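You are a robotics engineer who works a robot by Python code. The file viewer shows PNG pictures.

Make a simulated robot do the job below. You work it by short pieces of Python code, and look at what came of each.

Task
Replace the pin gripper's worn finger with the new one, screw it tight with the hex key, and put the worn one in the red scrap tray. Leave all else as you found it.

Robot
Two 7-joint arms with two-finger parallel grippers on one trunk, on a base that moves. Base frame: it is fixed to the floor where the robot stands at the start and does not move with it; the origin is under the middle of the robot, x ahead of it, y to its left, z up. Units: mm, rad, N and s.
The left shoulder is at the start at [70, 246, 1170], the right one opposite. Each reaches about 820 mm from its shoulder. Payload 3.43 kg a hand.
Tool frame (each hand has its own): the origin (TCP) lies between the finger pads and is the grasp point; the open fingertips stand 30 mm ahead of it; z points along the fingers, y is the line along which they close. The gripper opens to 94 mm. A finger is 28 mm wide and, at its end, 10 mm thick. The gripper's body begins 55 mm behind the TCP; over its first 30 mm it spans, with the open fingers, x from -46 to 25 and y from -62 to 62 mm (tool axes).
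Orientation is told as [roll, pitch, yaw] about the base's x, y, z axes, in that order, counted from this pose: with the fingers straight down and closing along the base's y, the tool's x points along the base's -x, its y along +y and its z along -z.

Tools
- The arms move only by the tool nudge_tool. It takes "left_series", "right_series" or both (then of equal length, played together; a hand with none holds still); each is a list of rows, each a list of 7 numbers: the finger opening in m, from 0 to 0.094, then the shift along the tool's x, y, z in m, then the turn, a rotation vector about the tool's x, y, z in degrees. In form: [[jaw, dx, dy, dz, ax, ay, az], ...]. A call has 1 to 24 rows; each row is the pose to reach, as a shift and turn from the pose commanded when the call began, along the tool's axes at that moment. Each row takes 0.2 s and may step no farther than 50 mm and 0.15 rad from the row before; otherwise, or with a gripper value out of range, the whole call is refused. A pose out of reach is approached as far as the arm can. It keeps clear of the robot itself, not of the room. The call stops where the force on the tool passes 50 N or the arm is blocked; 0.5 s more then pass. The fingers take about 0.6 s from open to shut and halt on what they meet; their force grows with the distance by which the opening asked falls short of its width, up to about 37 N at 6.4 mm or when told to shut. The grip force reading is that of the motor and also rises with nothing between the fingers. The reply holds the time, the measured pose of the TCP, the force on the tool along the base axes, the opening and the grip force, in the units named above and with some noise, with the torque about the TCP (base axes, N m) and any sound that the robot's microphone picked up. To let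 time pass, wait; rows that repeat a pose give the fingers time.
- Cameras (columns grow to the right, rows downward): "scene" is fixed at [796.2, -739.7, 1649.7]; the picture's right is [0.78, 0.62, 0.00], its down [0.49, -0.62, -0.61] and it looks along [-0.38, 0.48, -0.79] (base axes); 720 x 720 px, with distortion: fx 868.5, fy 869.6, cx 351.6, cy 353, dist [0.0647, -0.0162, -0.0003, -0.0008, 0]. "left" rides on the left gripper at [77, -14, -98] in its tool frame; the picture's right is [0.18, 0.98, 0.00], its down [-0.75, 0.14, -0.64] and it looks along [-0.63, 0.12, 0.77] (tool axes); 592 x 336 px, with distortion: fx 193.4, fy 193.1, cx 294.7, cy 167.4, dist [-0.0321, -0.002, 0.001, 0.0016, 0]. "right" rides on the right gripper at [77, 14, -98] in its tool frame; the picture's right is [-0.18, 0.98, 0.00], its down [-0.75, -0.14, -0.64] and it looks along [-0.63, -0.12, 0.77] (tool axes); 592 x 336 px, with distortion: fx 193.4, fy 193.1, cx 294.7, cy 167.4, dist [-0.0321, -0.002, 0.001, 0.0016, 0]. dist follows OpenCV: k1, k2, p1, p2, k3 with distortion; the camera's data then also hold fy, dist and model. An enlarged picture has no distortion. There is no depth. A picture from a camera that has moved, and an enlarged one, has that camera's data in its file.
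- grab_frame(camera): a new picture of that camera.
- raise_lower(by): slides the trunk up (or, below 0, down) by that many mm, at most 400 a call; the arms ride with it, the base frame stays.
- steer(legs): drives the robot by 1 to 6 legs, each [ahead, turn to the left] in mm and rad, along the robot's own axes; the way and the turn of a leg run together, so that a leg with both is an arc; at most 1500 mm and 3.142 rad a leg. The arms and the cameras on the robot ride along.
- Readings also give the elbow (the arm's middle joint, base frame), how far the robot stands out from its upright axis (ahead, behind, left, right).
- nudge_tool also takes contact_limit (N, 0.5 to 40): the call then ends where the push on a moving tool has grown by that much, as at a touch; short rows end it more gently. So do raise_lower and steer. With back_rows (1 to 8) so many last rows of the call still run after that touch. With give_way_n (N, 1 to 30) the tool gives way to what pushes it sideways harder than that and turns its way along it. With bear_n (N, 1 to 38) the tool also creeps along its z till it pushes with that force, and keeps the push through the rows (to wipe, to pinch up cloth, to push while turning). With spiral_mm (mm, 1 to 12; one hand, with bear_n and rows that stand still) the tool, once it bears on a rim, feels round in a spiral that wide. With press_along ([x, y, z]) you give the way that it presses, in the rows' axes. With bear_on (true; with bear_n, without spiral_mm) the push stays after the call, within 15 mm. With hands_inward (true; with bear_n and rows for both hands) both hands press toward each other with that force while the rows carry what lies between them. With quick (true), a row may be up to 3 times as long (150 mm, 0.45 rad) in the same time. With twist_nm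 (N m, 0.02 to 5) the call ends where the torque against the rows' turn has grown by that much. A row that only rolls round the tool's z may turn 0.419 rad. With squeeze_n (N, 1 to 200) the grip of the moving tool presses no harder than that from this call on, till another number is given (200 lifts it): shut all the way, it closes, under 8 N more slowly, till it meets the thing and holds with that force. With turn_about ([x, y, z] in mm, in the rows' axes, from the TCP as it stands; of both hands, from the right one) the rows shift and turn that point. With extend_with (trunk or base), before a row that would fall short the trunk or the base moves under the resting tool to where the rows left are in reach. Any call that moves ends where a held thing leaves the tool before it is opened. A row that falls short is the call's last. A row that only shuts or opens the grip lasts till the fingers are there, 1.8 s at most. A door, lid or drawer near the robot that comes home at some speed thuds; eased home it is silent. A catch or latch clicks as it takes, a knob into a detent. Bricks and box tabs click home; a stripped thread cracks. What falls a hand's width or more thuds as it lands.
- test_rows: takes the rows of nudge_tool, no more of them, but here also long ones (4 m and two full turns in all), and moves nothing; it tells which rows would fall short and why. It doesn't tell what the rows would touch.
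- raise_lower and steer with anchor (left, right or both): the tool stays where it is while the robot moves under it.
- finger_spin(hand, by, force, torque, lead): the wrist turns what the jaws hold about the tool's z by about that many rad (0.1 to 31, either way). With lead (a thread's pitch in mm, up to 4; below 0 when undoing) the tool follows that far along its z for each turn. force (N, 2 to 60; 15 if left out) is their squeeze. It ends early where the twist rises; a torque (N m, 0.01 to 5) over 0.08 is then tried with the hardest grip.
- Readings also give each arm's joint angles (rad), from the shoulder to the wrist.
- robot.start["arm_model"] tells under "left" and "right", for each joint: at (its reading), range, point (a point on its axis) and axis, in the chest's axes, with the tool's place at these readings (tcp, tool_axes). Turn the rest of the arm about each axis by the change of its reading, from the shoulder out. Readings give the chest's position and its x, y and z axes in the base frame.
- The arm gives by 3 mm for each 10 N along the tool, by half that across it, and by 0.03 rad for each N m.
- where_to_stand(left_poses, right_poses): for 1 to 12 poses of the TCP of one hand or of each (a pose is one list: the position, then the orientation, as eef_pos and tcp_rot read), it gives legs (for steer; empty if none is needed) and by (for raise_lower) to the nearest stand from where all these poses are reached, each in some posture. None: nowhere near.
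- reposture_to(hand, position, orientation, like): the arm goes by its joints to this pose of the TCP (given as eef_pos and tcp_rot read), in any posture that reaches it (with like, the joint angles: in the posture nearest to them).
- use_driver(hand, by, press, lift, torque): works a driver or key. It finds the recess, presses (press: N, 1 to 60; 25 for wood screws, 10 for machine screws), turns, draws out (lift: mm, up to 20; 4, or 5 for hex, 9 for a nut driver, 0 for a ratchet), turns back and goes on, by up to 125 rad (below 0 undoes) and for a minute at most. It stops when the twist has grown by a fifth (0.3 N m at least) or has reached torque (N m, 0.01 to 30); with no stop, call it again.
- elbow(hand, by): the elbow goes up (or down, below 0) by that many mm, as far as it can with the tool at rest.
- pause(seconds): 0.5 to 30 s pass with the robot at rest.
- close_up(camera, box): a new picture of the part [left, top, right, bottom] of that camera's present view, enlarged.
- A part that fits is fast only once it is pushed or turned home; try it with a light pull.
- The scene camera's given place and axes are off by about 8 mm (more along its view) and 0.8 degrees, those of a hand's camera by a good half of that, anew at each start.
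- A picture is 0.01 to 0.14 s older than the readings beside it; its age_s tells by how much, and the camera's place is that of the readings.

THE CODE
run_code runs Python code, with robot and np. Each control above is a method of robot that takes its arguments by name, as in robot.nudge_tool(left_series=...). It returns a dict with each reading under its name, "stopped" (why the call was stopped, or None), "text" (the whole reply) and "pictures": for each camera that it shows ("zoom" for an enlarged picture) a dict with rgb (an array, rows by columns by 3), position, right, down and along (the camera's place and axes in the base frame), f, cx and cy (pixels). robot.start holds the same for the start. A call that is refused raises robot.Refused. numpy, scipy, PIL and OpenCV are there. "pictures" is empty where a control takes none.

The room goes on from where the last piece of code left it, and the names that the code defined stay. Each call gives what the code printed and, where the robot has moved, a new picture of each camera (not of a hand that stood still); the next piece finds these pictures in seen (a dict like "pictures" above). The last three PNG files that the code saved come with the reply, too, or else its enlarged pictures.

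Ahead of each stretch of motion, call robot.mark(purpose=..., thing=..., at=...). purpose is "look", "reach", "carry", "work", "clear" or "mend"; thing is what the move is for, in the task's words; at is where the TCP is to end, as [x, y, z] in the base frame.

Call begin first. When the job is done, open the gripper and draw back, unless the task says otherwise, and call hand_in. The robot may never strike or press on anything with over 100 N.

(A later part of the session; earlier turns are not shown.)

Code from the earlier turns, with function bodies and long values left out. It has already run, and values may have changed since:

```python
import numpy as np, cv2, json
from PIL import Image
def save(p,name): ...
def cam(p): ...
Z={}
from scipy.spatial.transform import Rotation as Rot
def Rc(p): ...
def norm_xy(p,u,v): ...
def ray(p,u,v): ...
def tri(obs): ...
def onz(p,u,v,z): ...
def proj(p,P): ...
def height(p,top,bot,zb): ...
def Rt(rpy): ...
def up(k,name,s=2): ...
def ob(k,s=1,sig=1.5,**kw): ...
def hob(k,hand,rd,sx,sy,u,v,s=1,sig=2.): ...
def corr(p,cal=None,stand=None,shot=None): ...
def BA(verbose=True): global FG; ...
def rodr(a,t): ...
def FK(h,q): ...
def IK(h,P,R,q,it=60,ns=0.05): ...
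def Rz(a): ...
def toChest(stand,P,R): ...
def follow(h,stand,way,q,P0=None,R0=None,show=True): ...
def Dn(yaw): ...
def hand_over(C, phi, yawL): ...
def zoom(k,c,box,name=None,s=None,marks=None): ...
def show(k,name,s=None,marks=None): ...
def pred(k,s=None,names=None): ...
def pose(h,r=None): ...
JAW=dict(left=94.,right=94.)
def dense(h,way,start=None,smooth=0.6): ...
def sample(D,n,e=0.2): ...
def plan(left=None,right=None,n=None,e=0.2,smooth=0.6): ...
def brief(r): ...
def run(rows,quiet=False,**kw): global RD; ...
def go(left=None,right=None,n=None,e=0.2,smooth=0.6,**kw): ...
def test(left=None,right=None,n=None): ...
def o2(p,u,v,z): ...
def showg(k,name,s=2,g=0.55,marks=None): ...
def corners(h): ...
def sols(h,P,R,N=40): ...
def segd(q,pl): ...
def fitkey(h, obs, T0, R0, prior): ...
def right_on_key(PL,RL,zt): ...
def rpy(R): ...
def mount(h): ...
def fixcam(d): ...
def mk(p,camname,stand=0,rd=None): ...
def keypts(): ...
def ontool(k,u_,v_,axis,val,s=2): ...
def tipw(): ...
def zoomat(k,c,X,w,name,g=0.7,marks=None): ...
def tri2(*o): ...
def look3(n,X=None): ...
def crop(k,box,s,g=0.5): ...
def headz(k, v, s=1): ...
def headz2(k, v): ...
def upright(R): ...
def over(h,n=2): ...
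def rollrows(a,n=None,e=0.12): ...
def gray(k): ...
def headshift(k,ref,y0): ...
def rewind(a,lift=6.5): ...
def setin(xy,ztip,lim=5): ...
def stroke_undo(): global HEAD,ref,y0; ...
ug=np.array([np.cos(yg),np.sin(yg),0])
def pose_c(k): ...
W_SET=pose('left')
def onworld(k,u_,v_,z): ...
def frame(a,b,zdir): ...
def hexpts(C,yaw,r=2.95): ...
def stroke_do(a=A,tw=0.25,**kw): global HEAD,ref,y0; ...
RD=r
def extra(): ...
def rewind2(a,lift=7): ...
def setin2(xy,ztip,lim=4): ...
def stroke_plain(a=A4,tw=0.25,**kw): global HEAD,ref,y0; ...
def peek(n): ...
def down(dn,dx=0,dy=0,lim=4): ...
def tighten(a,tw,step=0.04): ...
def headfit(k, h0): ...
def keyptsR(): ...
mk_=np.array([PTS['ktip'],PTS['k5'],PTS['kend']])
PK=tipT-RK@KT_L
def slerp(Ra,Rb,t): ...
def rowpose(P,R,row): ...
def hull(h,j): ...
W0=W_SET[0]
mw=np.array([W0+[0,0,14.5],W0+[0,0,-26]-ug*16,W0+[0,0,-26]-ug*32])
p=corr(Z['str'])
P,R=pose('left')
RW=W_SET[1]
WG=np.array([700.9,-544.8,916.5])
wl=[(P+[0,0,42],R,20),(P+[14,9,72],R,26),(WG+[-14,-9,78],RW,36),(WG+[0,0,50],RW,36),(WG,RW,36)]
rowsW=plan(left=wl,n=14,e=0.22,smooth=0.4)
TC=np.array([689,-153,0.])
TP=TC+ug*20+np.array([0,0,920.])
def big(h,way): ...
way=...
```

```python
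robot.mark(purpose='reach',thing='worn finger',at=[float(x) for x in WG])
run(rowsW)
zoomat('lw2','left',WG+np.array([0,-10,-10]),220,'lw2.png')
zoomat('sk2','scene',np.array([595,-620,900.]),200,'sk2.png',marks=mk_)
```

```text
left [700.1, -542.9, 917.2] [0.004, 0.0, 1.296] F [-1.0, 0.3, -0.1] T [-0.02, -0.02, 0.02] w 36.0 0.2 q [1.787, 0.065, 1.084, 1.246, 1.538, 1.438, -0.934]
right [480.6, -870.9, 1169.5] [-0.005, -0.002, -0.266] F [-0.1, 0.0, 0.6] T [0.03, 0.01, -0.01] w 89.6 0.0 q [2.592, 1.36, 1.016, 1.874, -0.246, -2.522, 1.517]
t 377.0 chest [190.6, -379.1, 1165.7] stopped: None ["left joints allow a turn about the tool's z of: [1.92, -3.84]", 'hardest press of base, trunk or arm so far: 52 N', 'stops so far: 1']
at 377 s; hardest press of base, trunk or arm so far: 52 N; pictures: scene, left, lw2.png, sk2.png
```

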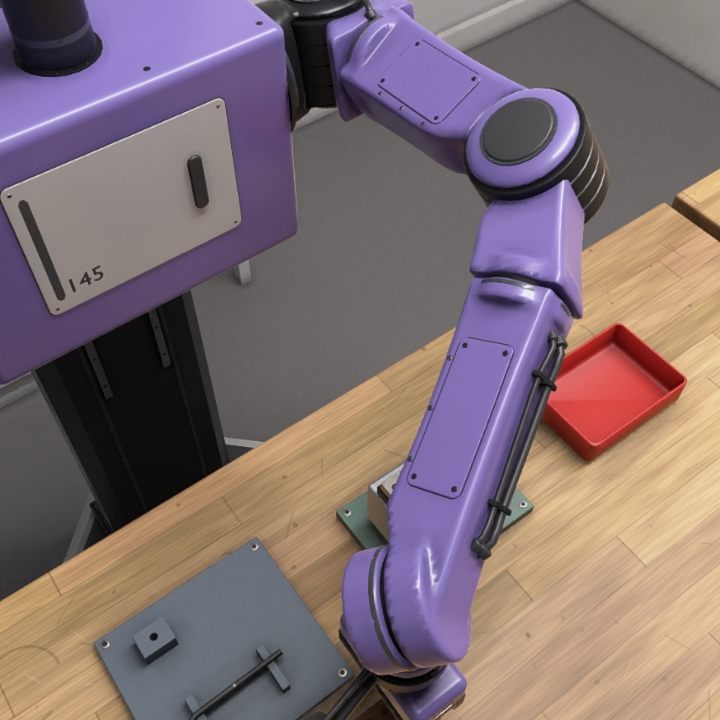

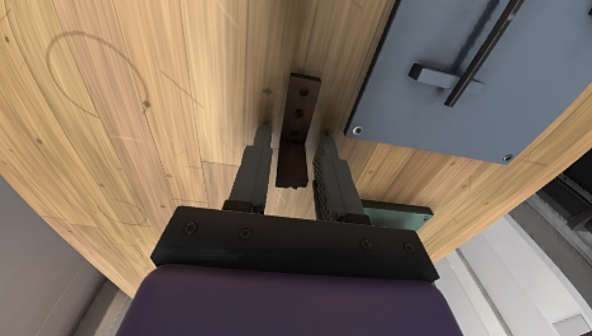

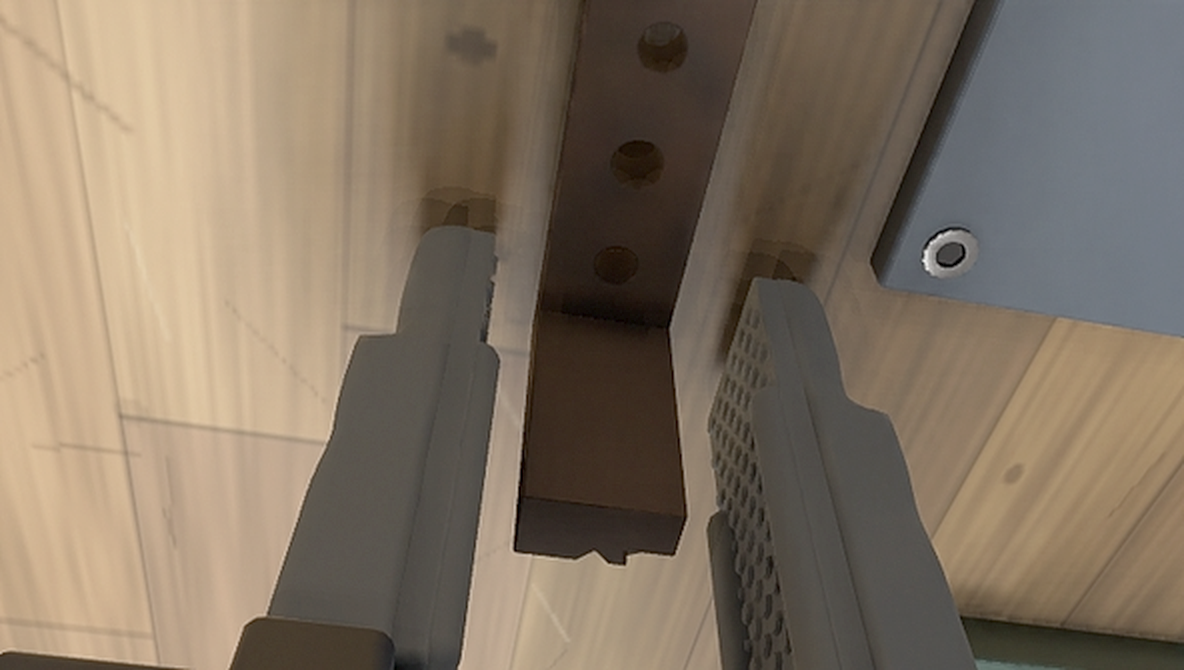

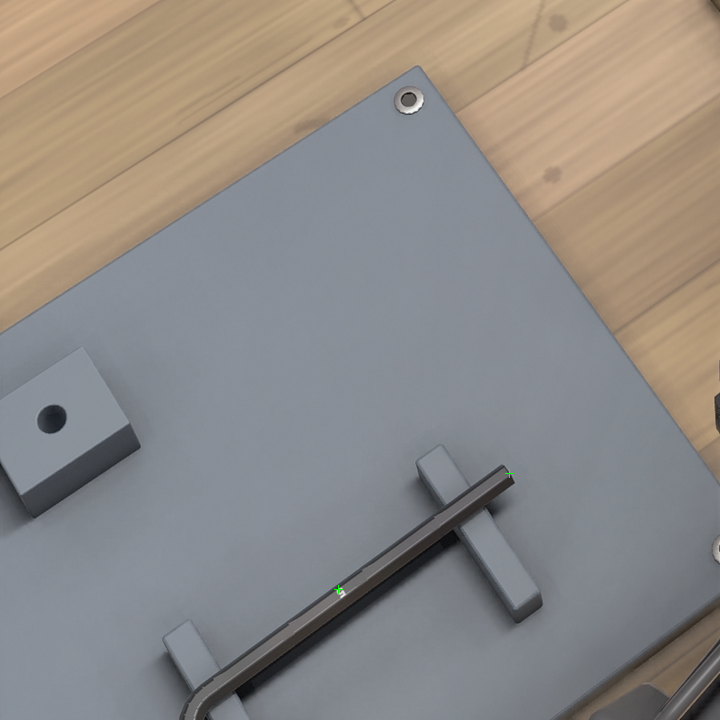

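```python
r=run(dict(left_series=[[0,0,0,0,0,0,0]]),squeeze_n=28)
if 17<r['left_grip_width']<22:
    P,R=pose('left')
    wl=[(P+[0,0,45],RW,0),(np.array([712,-500,1015.]),RW,0),(np.array([730,-400,1048.]),RW,0),(np.array([730,-290,1048.]),RW,0),(np.array([700,-160,1020.]),RW,0),(np.array([694.5,-134,985.]),RW,0),(np.array([694.5,-134,942.]),RW,0)]
    rowsT=plan(left=wl,n=20,e=0.22,smooth=0.6)
    t=robot.test_rows(**rowsT)['text'];print(t)
    for a in rowsT['left_series']: print(rowpose(P,R,a)[0].round(1))
    if 'every row is in reach' in t:
        robot.mark(purpose='carry',thing='worn finger',at=[694.5,-134.,920.])
        run(rowsT)
        zoom('lt1','left',[96,0,496,227],'lt1.png')
        zoom('st1','scene',[480,270,720,510],'st1.png')
```

```text
left [699.7, -542.8, 917.0] [0.002, -0.002, 1.296] F [0.6, 0.9, 0.3] T [-0.02, -0.01, 0.03] w 19.9 27.4 q [1.787, 0.065, 1.084, 1.25, 1.538, 1.436, -0.93]
right [480.6, -870.9, 1169.5] [-0.005, -0.002, -0.266] F [0.0, 0.3, 0.8] T [-0.04, 0.01, 0.03] w 89.6 0.1 q [2.592, 1.36, 1.016, 1.874, -0.246, -2.522, 1.517]
t 377.9 chest [190.6, -379.1, 1165.7] stopped: None ["left joints allow a turn about the tool's z of: [1.92, -3.84]", 'hardest press of base, trunk or arm so far: 52 N', 'stops so far: 1']
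every row is in reach
[ 699.8 -542.5  920.9]
[ 700.1 -541.4  932.7]
[ 701.1 -538.   951.7]
[ 704.  -527.8  976. ]
[ 709.4 -506.9 1001.3]
[ 715.5 -479.1 1019.7]
[ 721.4 -447.2 1032.2]
[ 726.5 -413.9 1041.6]
[ 729.3 -379.6 1046.7]
[ 729.9 -344.4 1047.9]
[ 729.  -309.1 1047.1]
[ 725.3 -274.5 1043.6]
[ 718.5 -240.5 1037.3]
[ 710.8 -206.8 1029.8]
[ 703.6 -175.1 1019.2]
[ 698.1 -150.8  999.8]
[ 695.6 -139.4  976.8]
[ 694.8 -135.6  957.8]
[ 694.6 -134.3  946. ]
[ 694.5 -134.   942. ]
left [695.6, -134.3, 941.8] [0.0, -0.002, 1.293] F [-0.4, -0.5, -1.3] T [-0.02, 0.0, 0.0] w 19.9 27.1 q [2.421, 1.389, 0.56, 2.061, 1.127, 1.625, -1.47]
right [480.6, -870.5, 1169.6] [-0.005, -0.002, -0.266] F [-0.7, -0.5, -0.2] T [0.01, 0.01, 0.01] w 89.6 0.1 q [2.592, 1.36, 1.016, 1.874, -0.248, -2.522, 1.517]
t 382.4 chest [190.6, -378.7, 1165.9] stopped: None ["left joints allow a turn about the tool's z of: [1.571, -4.363]", 'hardest press of base, trunk or arm so far: 52 N', 'stops so far: 1']
at 382 s; hardest press of base, trunk or arm so far: 52 N; pictures: scene, left, lt1.png, st1.png
```

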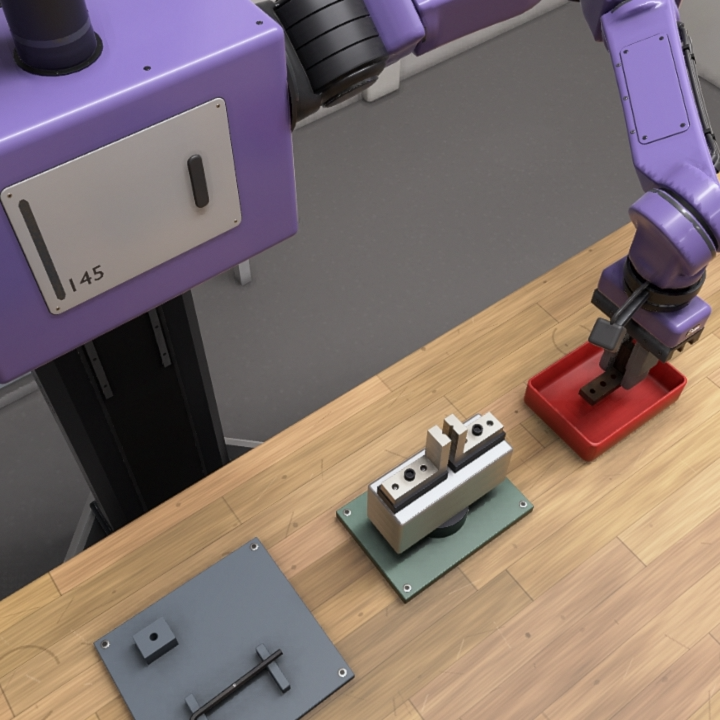

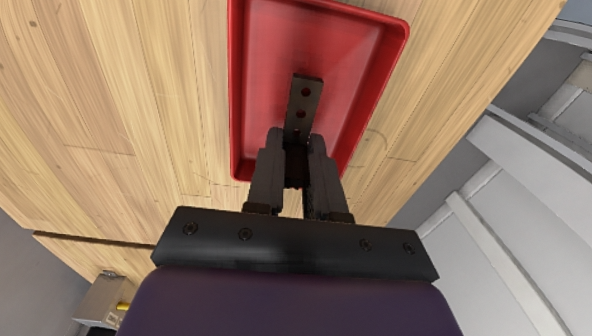

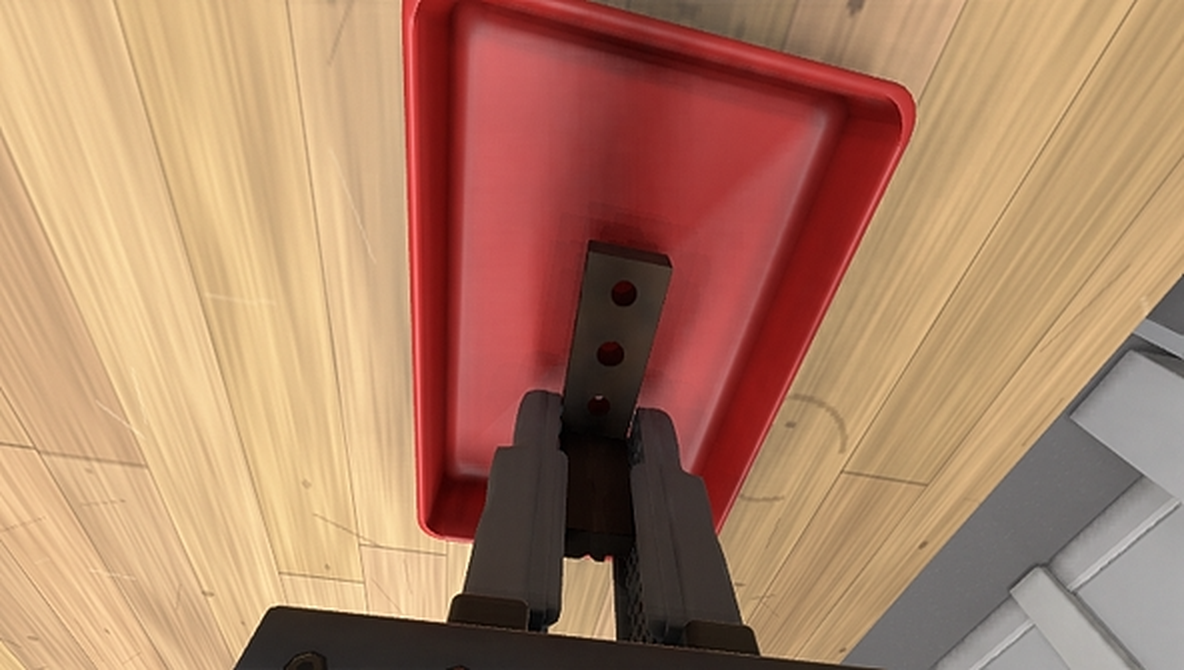

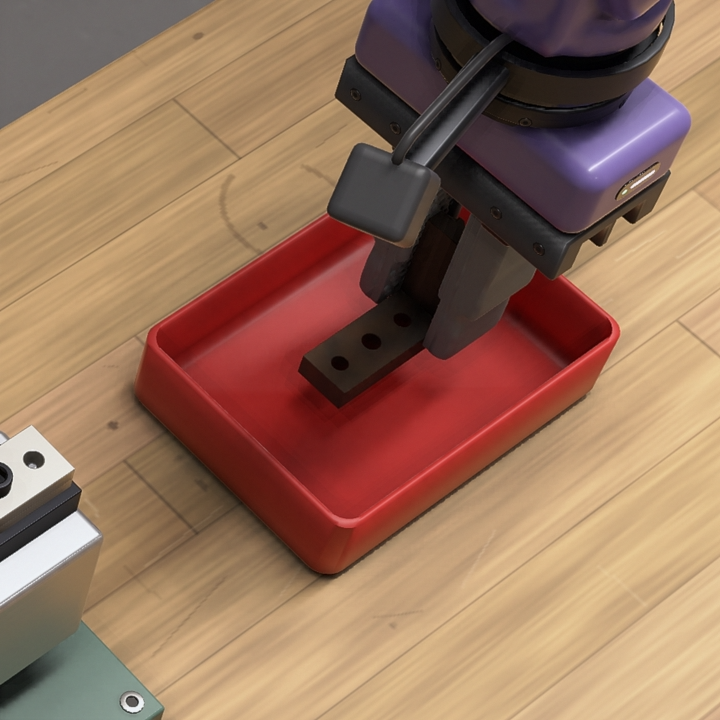

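```python
P,R=pose('left')
go(left=[(np.array([P[0],P[1],915.5]),R,0)],n=7,e=0.2,contact_limit=4)
zoom('st2','scene',[480,270,720,510],'st2.png')
```

```text
left [696.0, -133.8, 922.0] [0.0, -0.002, 1.293] F [0.6, -0.1, -0.3] T [0.03, 0.01, 0.0] w 19.9 27.3 q [2.365, 1.367, 0.552, 2.047, 1.14, 1.543, -1.431]
right [480.7, -870.6, 1169.5] [-0.005, -0.002, -0.266] F [0.5, 0.1, 0.8] T [-0.03, 0.01, 0.02] w 89.6 0.0 q [2.592, 1.36, 1.016, 1.874, -0.248, -2.522, 1.517]
t 384.4 chest [190.7, -378.7, 1165.9] stopped: stopped in row 7 (left hand): the force on the tool changed by as much as was asked; the commanded pose now lies on the row's line, as far along as the tool got ["left joints allow a turn about the tool's z of: [1.571, -4.363]", 'hardest press of base, trunk or arm so far: 52 N', 'stops so far: 1', "stopped in row 7 (left hand): the force on the tool changed by as much as was asked; the commanded pose now lies on the row's line, as far along as the tool got"]
at 384 s; hardest press of base, trunk or arm so far: 52 N; pictures: scene, left, st2.png
```

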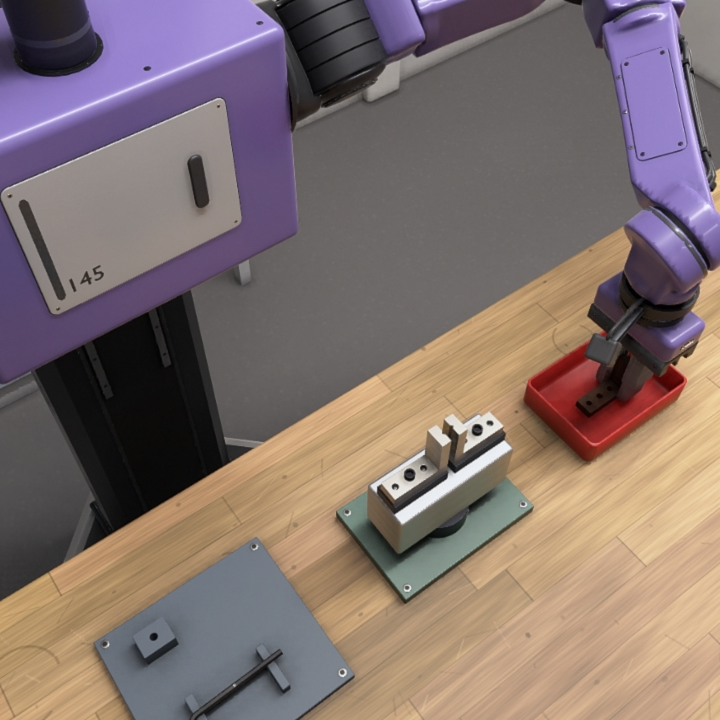

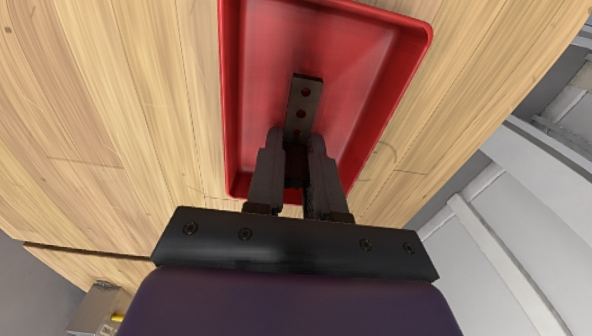

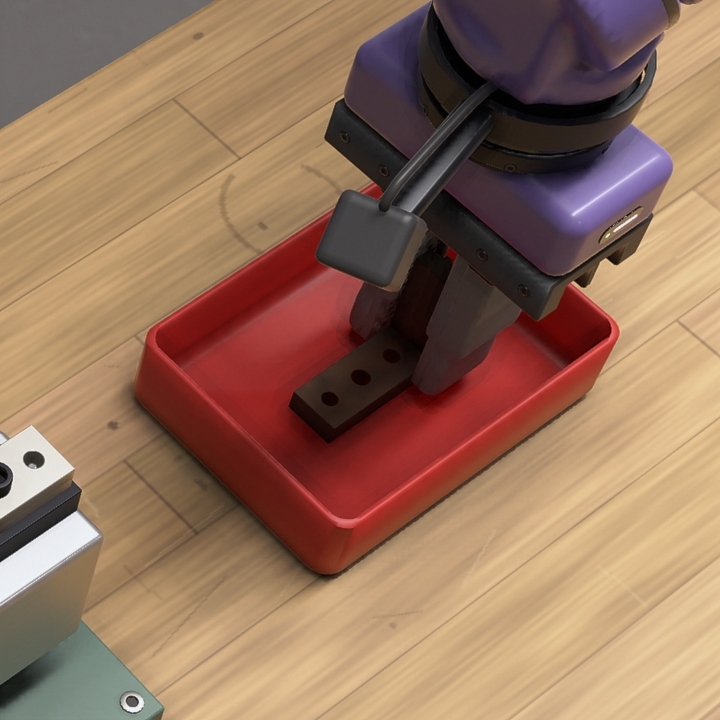

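```python
P,R=pose('left')
LEND=np.array([630,-90,1130.])
JAW['left']=33
D=dense('left',[(P+[0,0,70],R,34),(P+[-15,10,125],R,60),(LEND,R,90)],smooth=0.5)
rowsE=dict(left_series=[[0.026,0,0,0,0,0,0],[0.033,0,0,0,0,0,0],[0.033,0,0,0,0,0,0]]+sample(D,10,0.28))
t=robot.test_rows(**rowsE)['text'];print(t)
if 'every row is in reach' in t:
    robot.mark(purpose='clear',thing='worn finger',at=[float(x) for x in LEND])
    # the grip opens fully before the hand rises
    run(dict(left_series=rowsE['left_series'][1:2]),quiet=True);print(RD['left_grip_width'])
    if RD['left_grip_width']>28:
        run(dict(left_series=rowsE['left_series'][3:]))
    zoom('st3','scene',[500,290,720,510],'st3.png')
    zoomat('sg3','scene',np.array([626,-376,1000.]),160,'sg3.png',g=0.8)
    zoomat('lg3','left',np.array([660,-260,950.]),330,'lg3.png',g=0.8)
```

```text
every row is in reach
33.0
left [629.8, -90.6, 1130.5] [0.0, 0.005, 1.294] F [-0.2, 1.2, 0.4] T [0.01, 0.01, 0.0] w 89.8 0.1 q [2.721, 1.669, 0.93, 2.171, 0.597, 2.763, -2.192]
right [480.5, -870.8, 1169.4] [-0.005, -0.002, -0.266] F [0.0, 0.4, -0.9] T [0.01, -0.04, 0.0] w 89.6 0.0 q [2.567, 1.377, 1.026, 1.892, -0.279, -2.499, 1.501]
t 387.8 chest [192.1, -378.2, 1174.7] stopped: None ["left joints allow a turn about the tool's z of: [0.873, -5.236]", 'hardest press of base, trunk or arm so far: 52 N', 'stops so far: 1']
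at 388 s; hardest press of base, trunk or arm so far: 52 N; pictures: scene, left, st3.png, sg3.png, lg3.png
```

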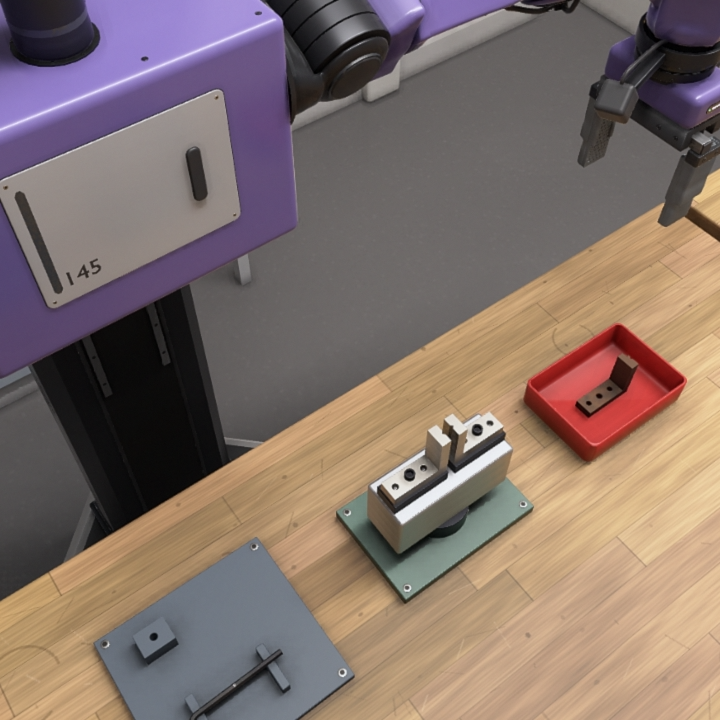

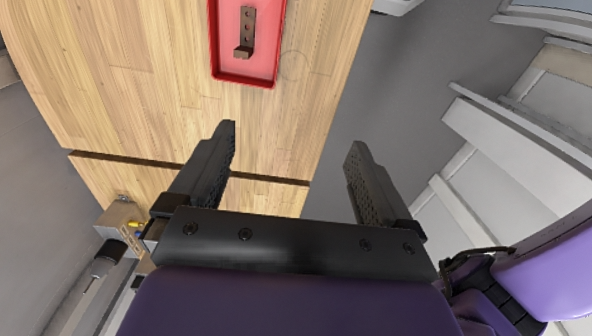

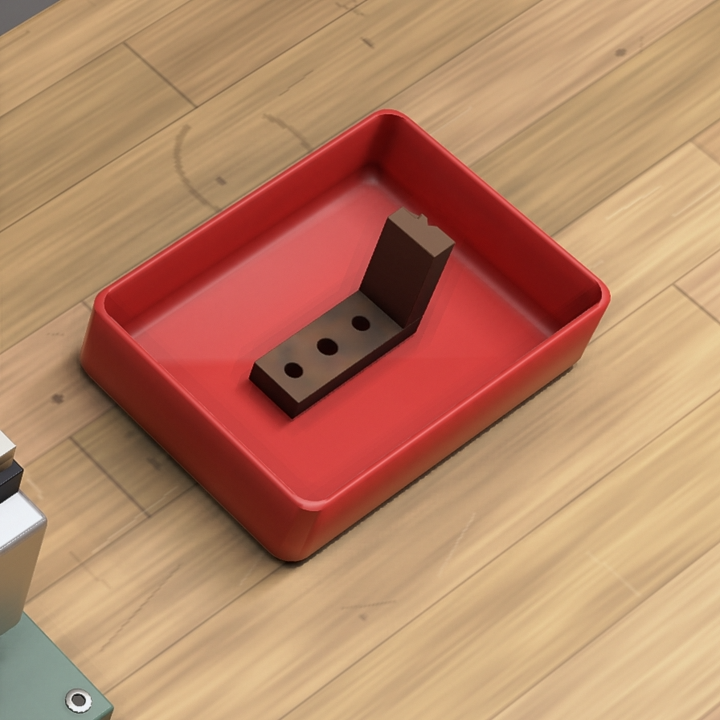

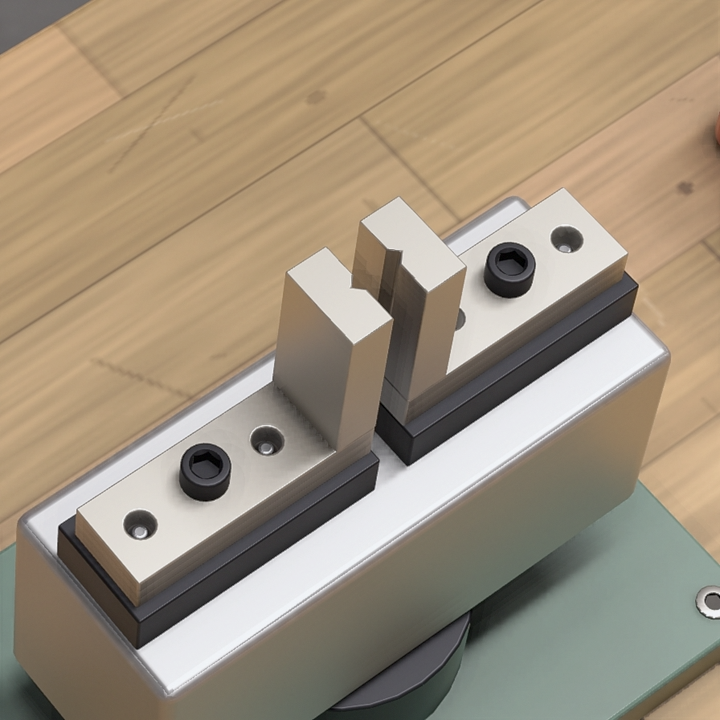

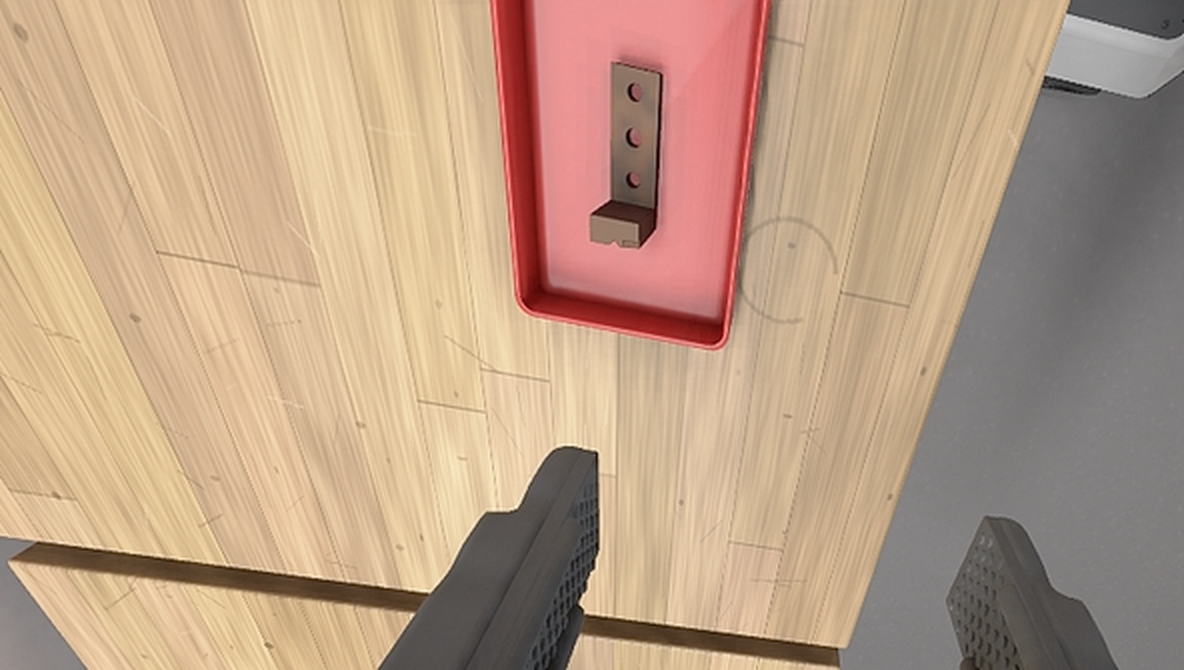

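```python
zoom('rfin','right',[190,0,530,193],'rfin.png')
Image.fromarray(robot.start['pictures']['scene']['rgb']).save('s_start.png')
print(RD['left_grip_width'],RD['right_grip_width'])
```

```text
89.8 89.6
at 388 s; hardest press of base, trunk or arm so far: 52 N; pictures: rfin.png, s_start.png
```

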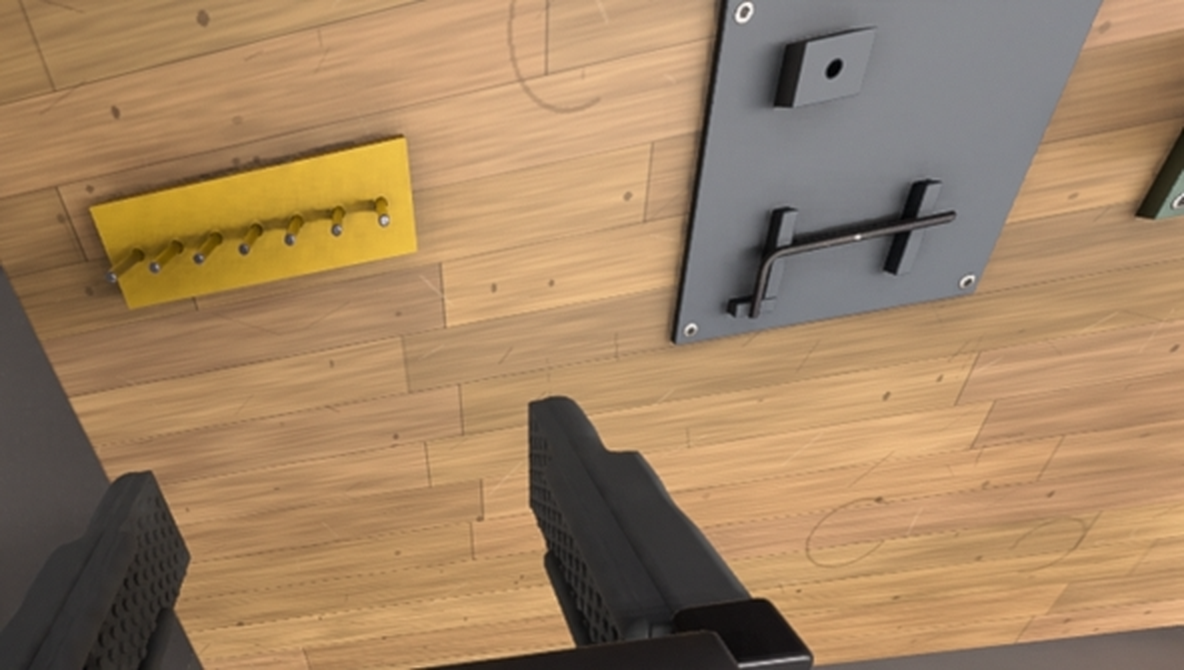

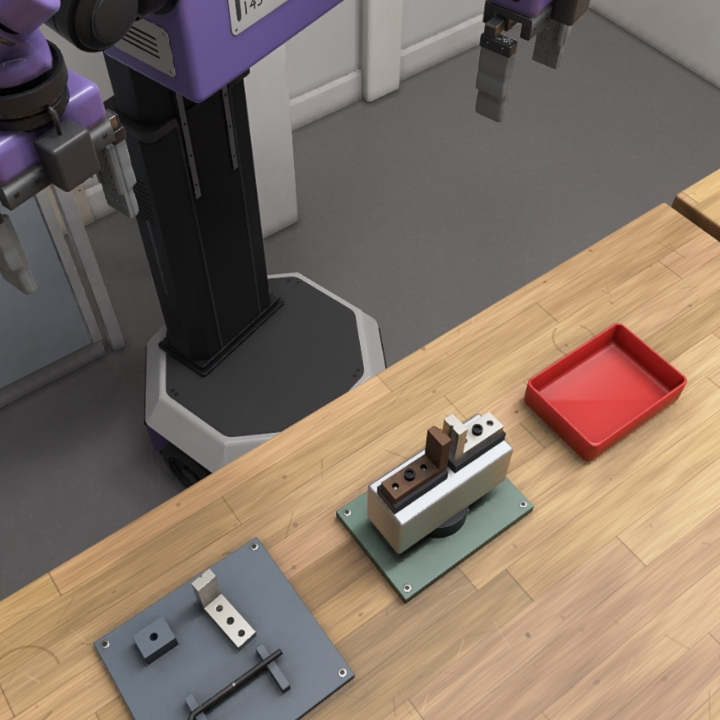

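Request:
hand_in()

```text
Handed in.
```

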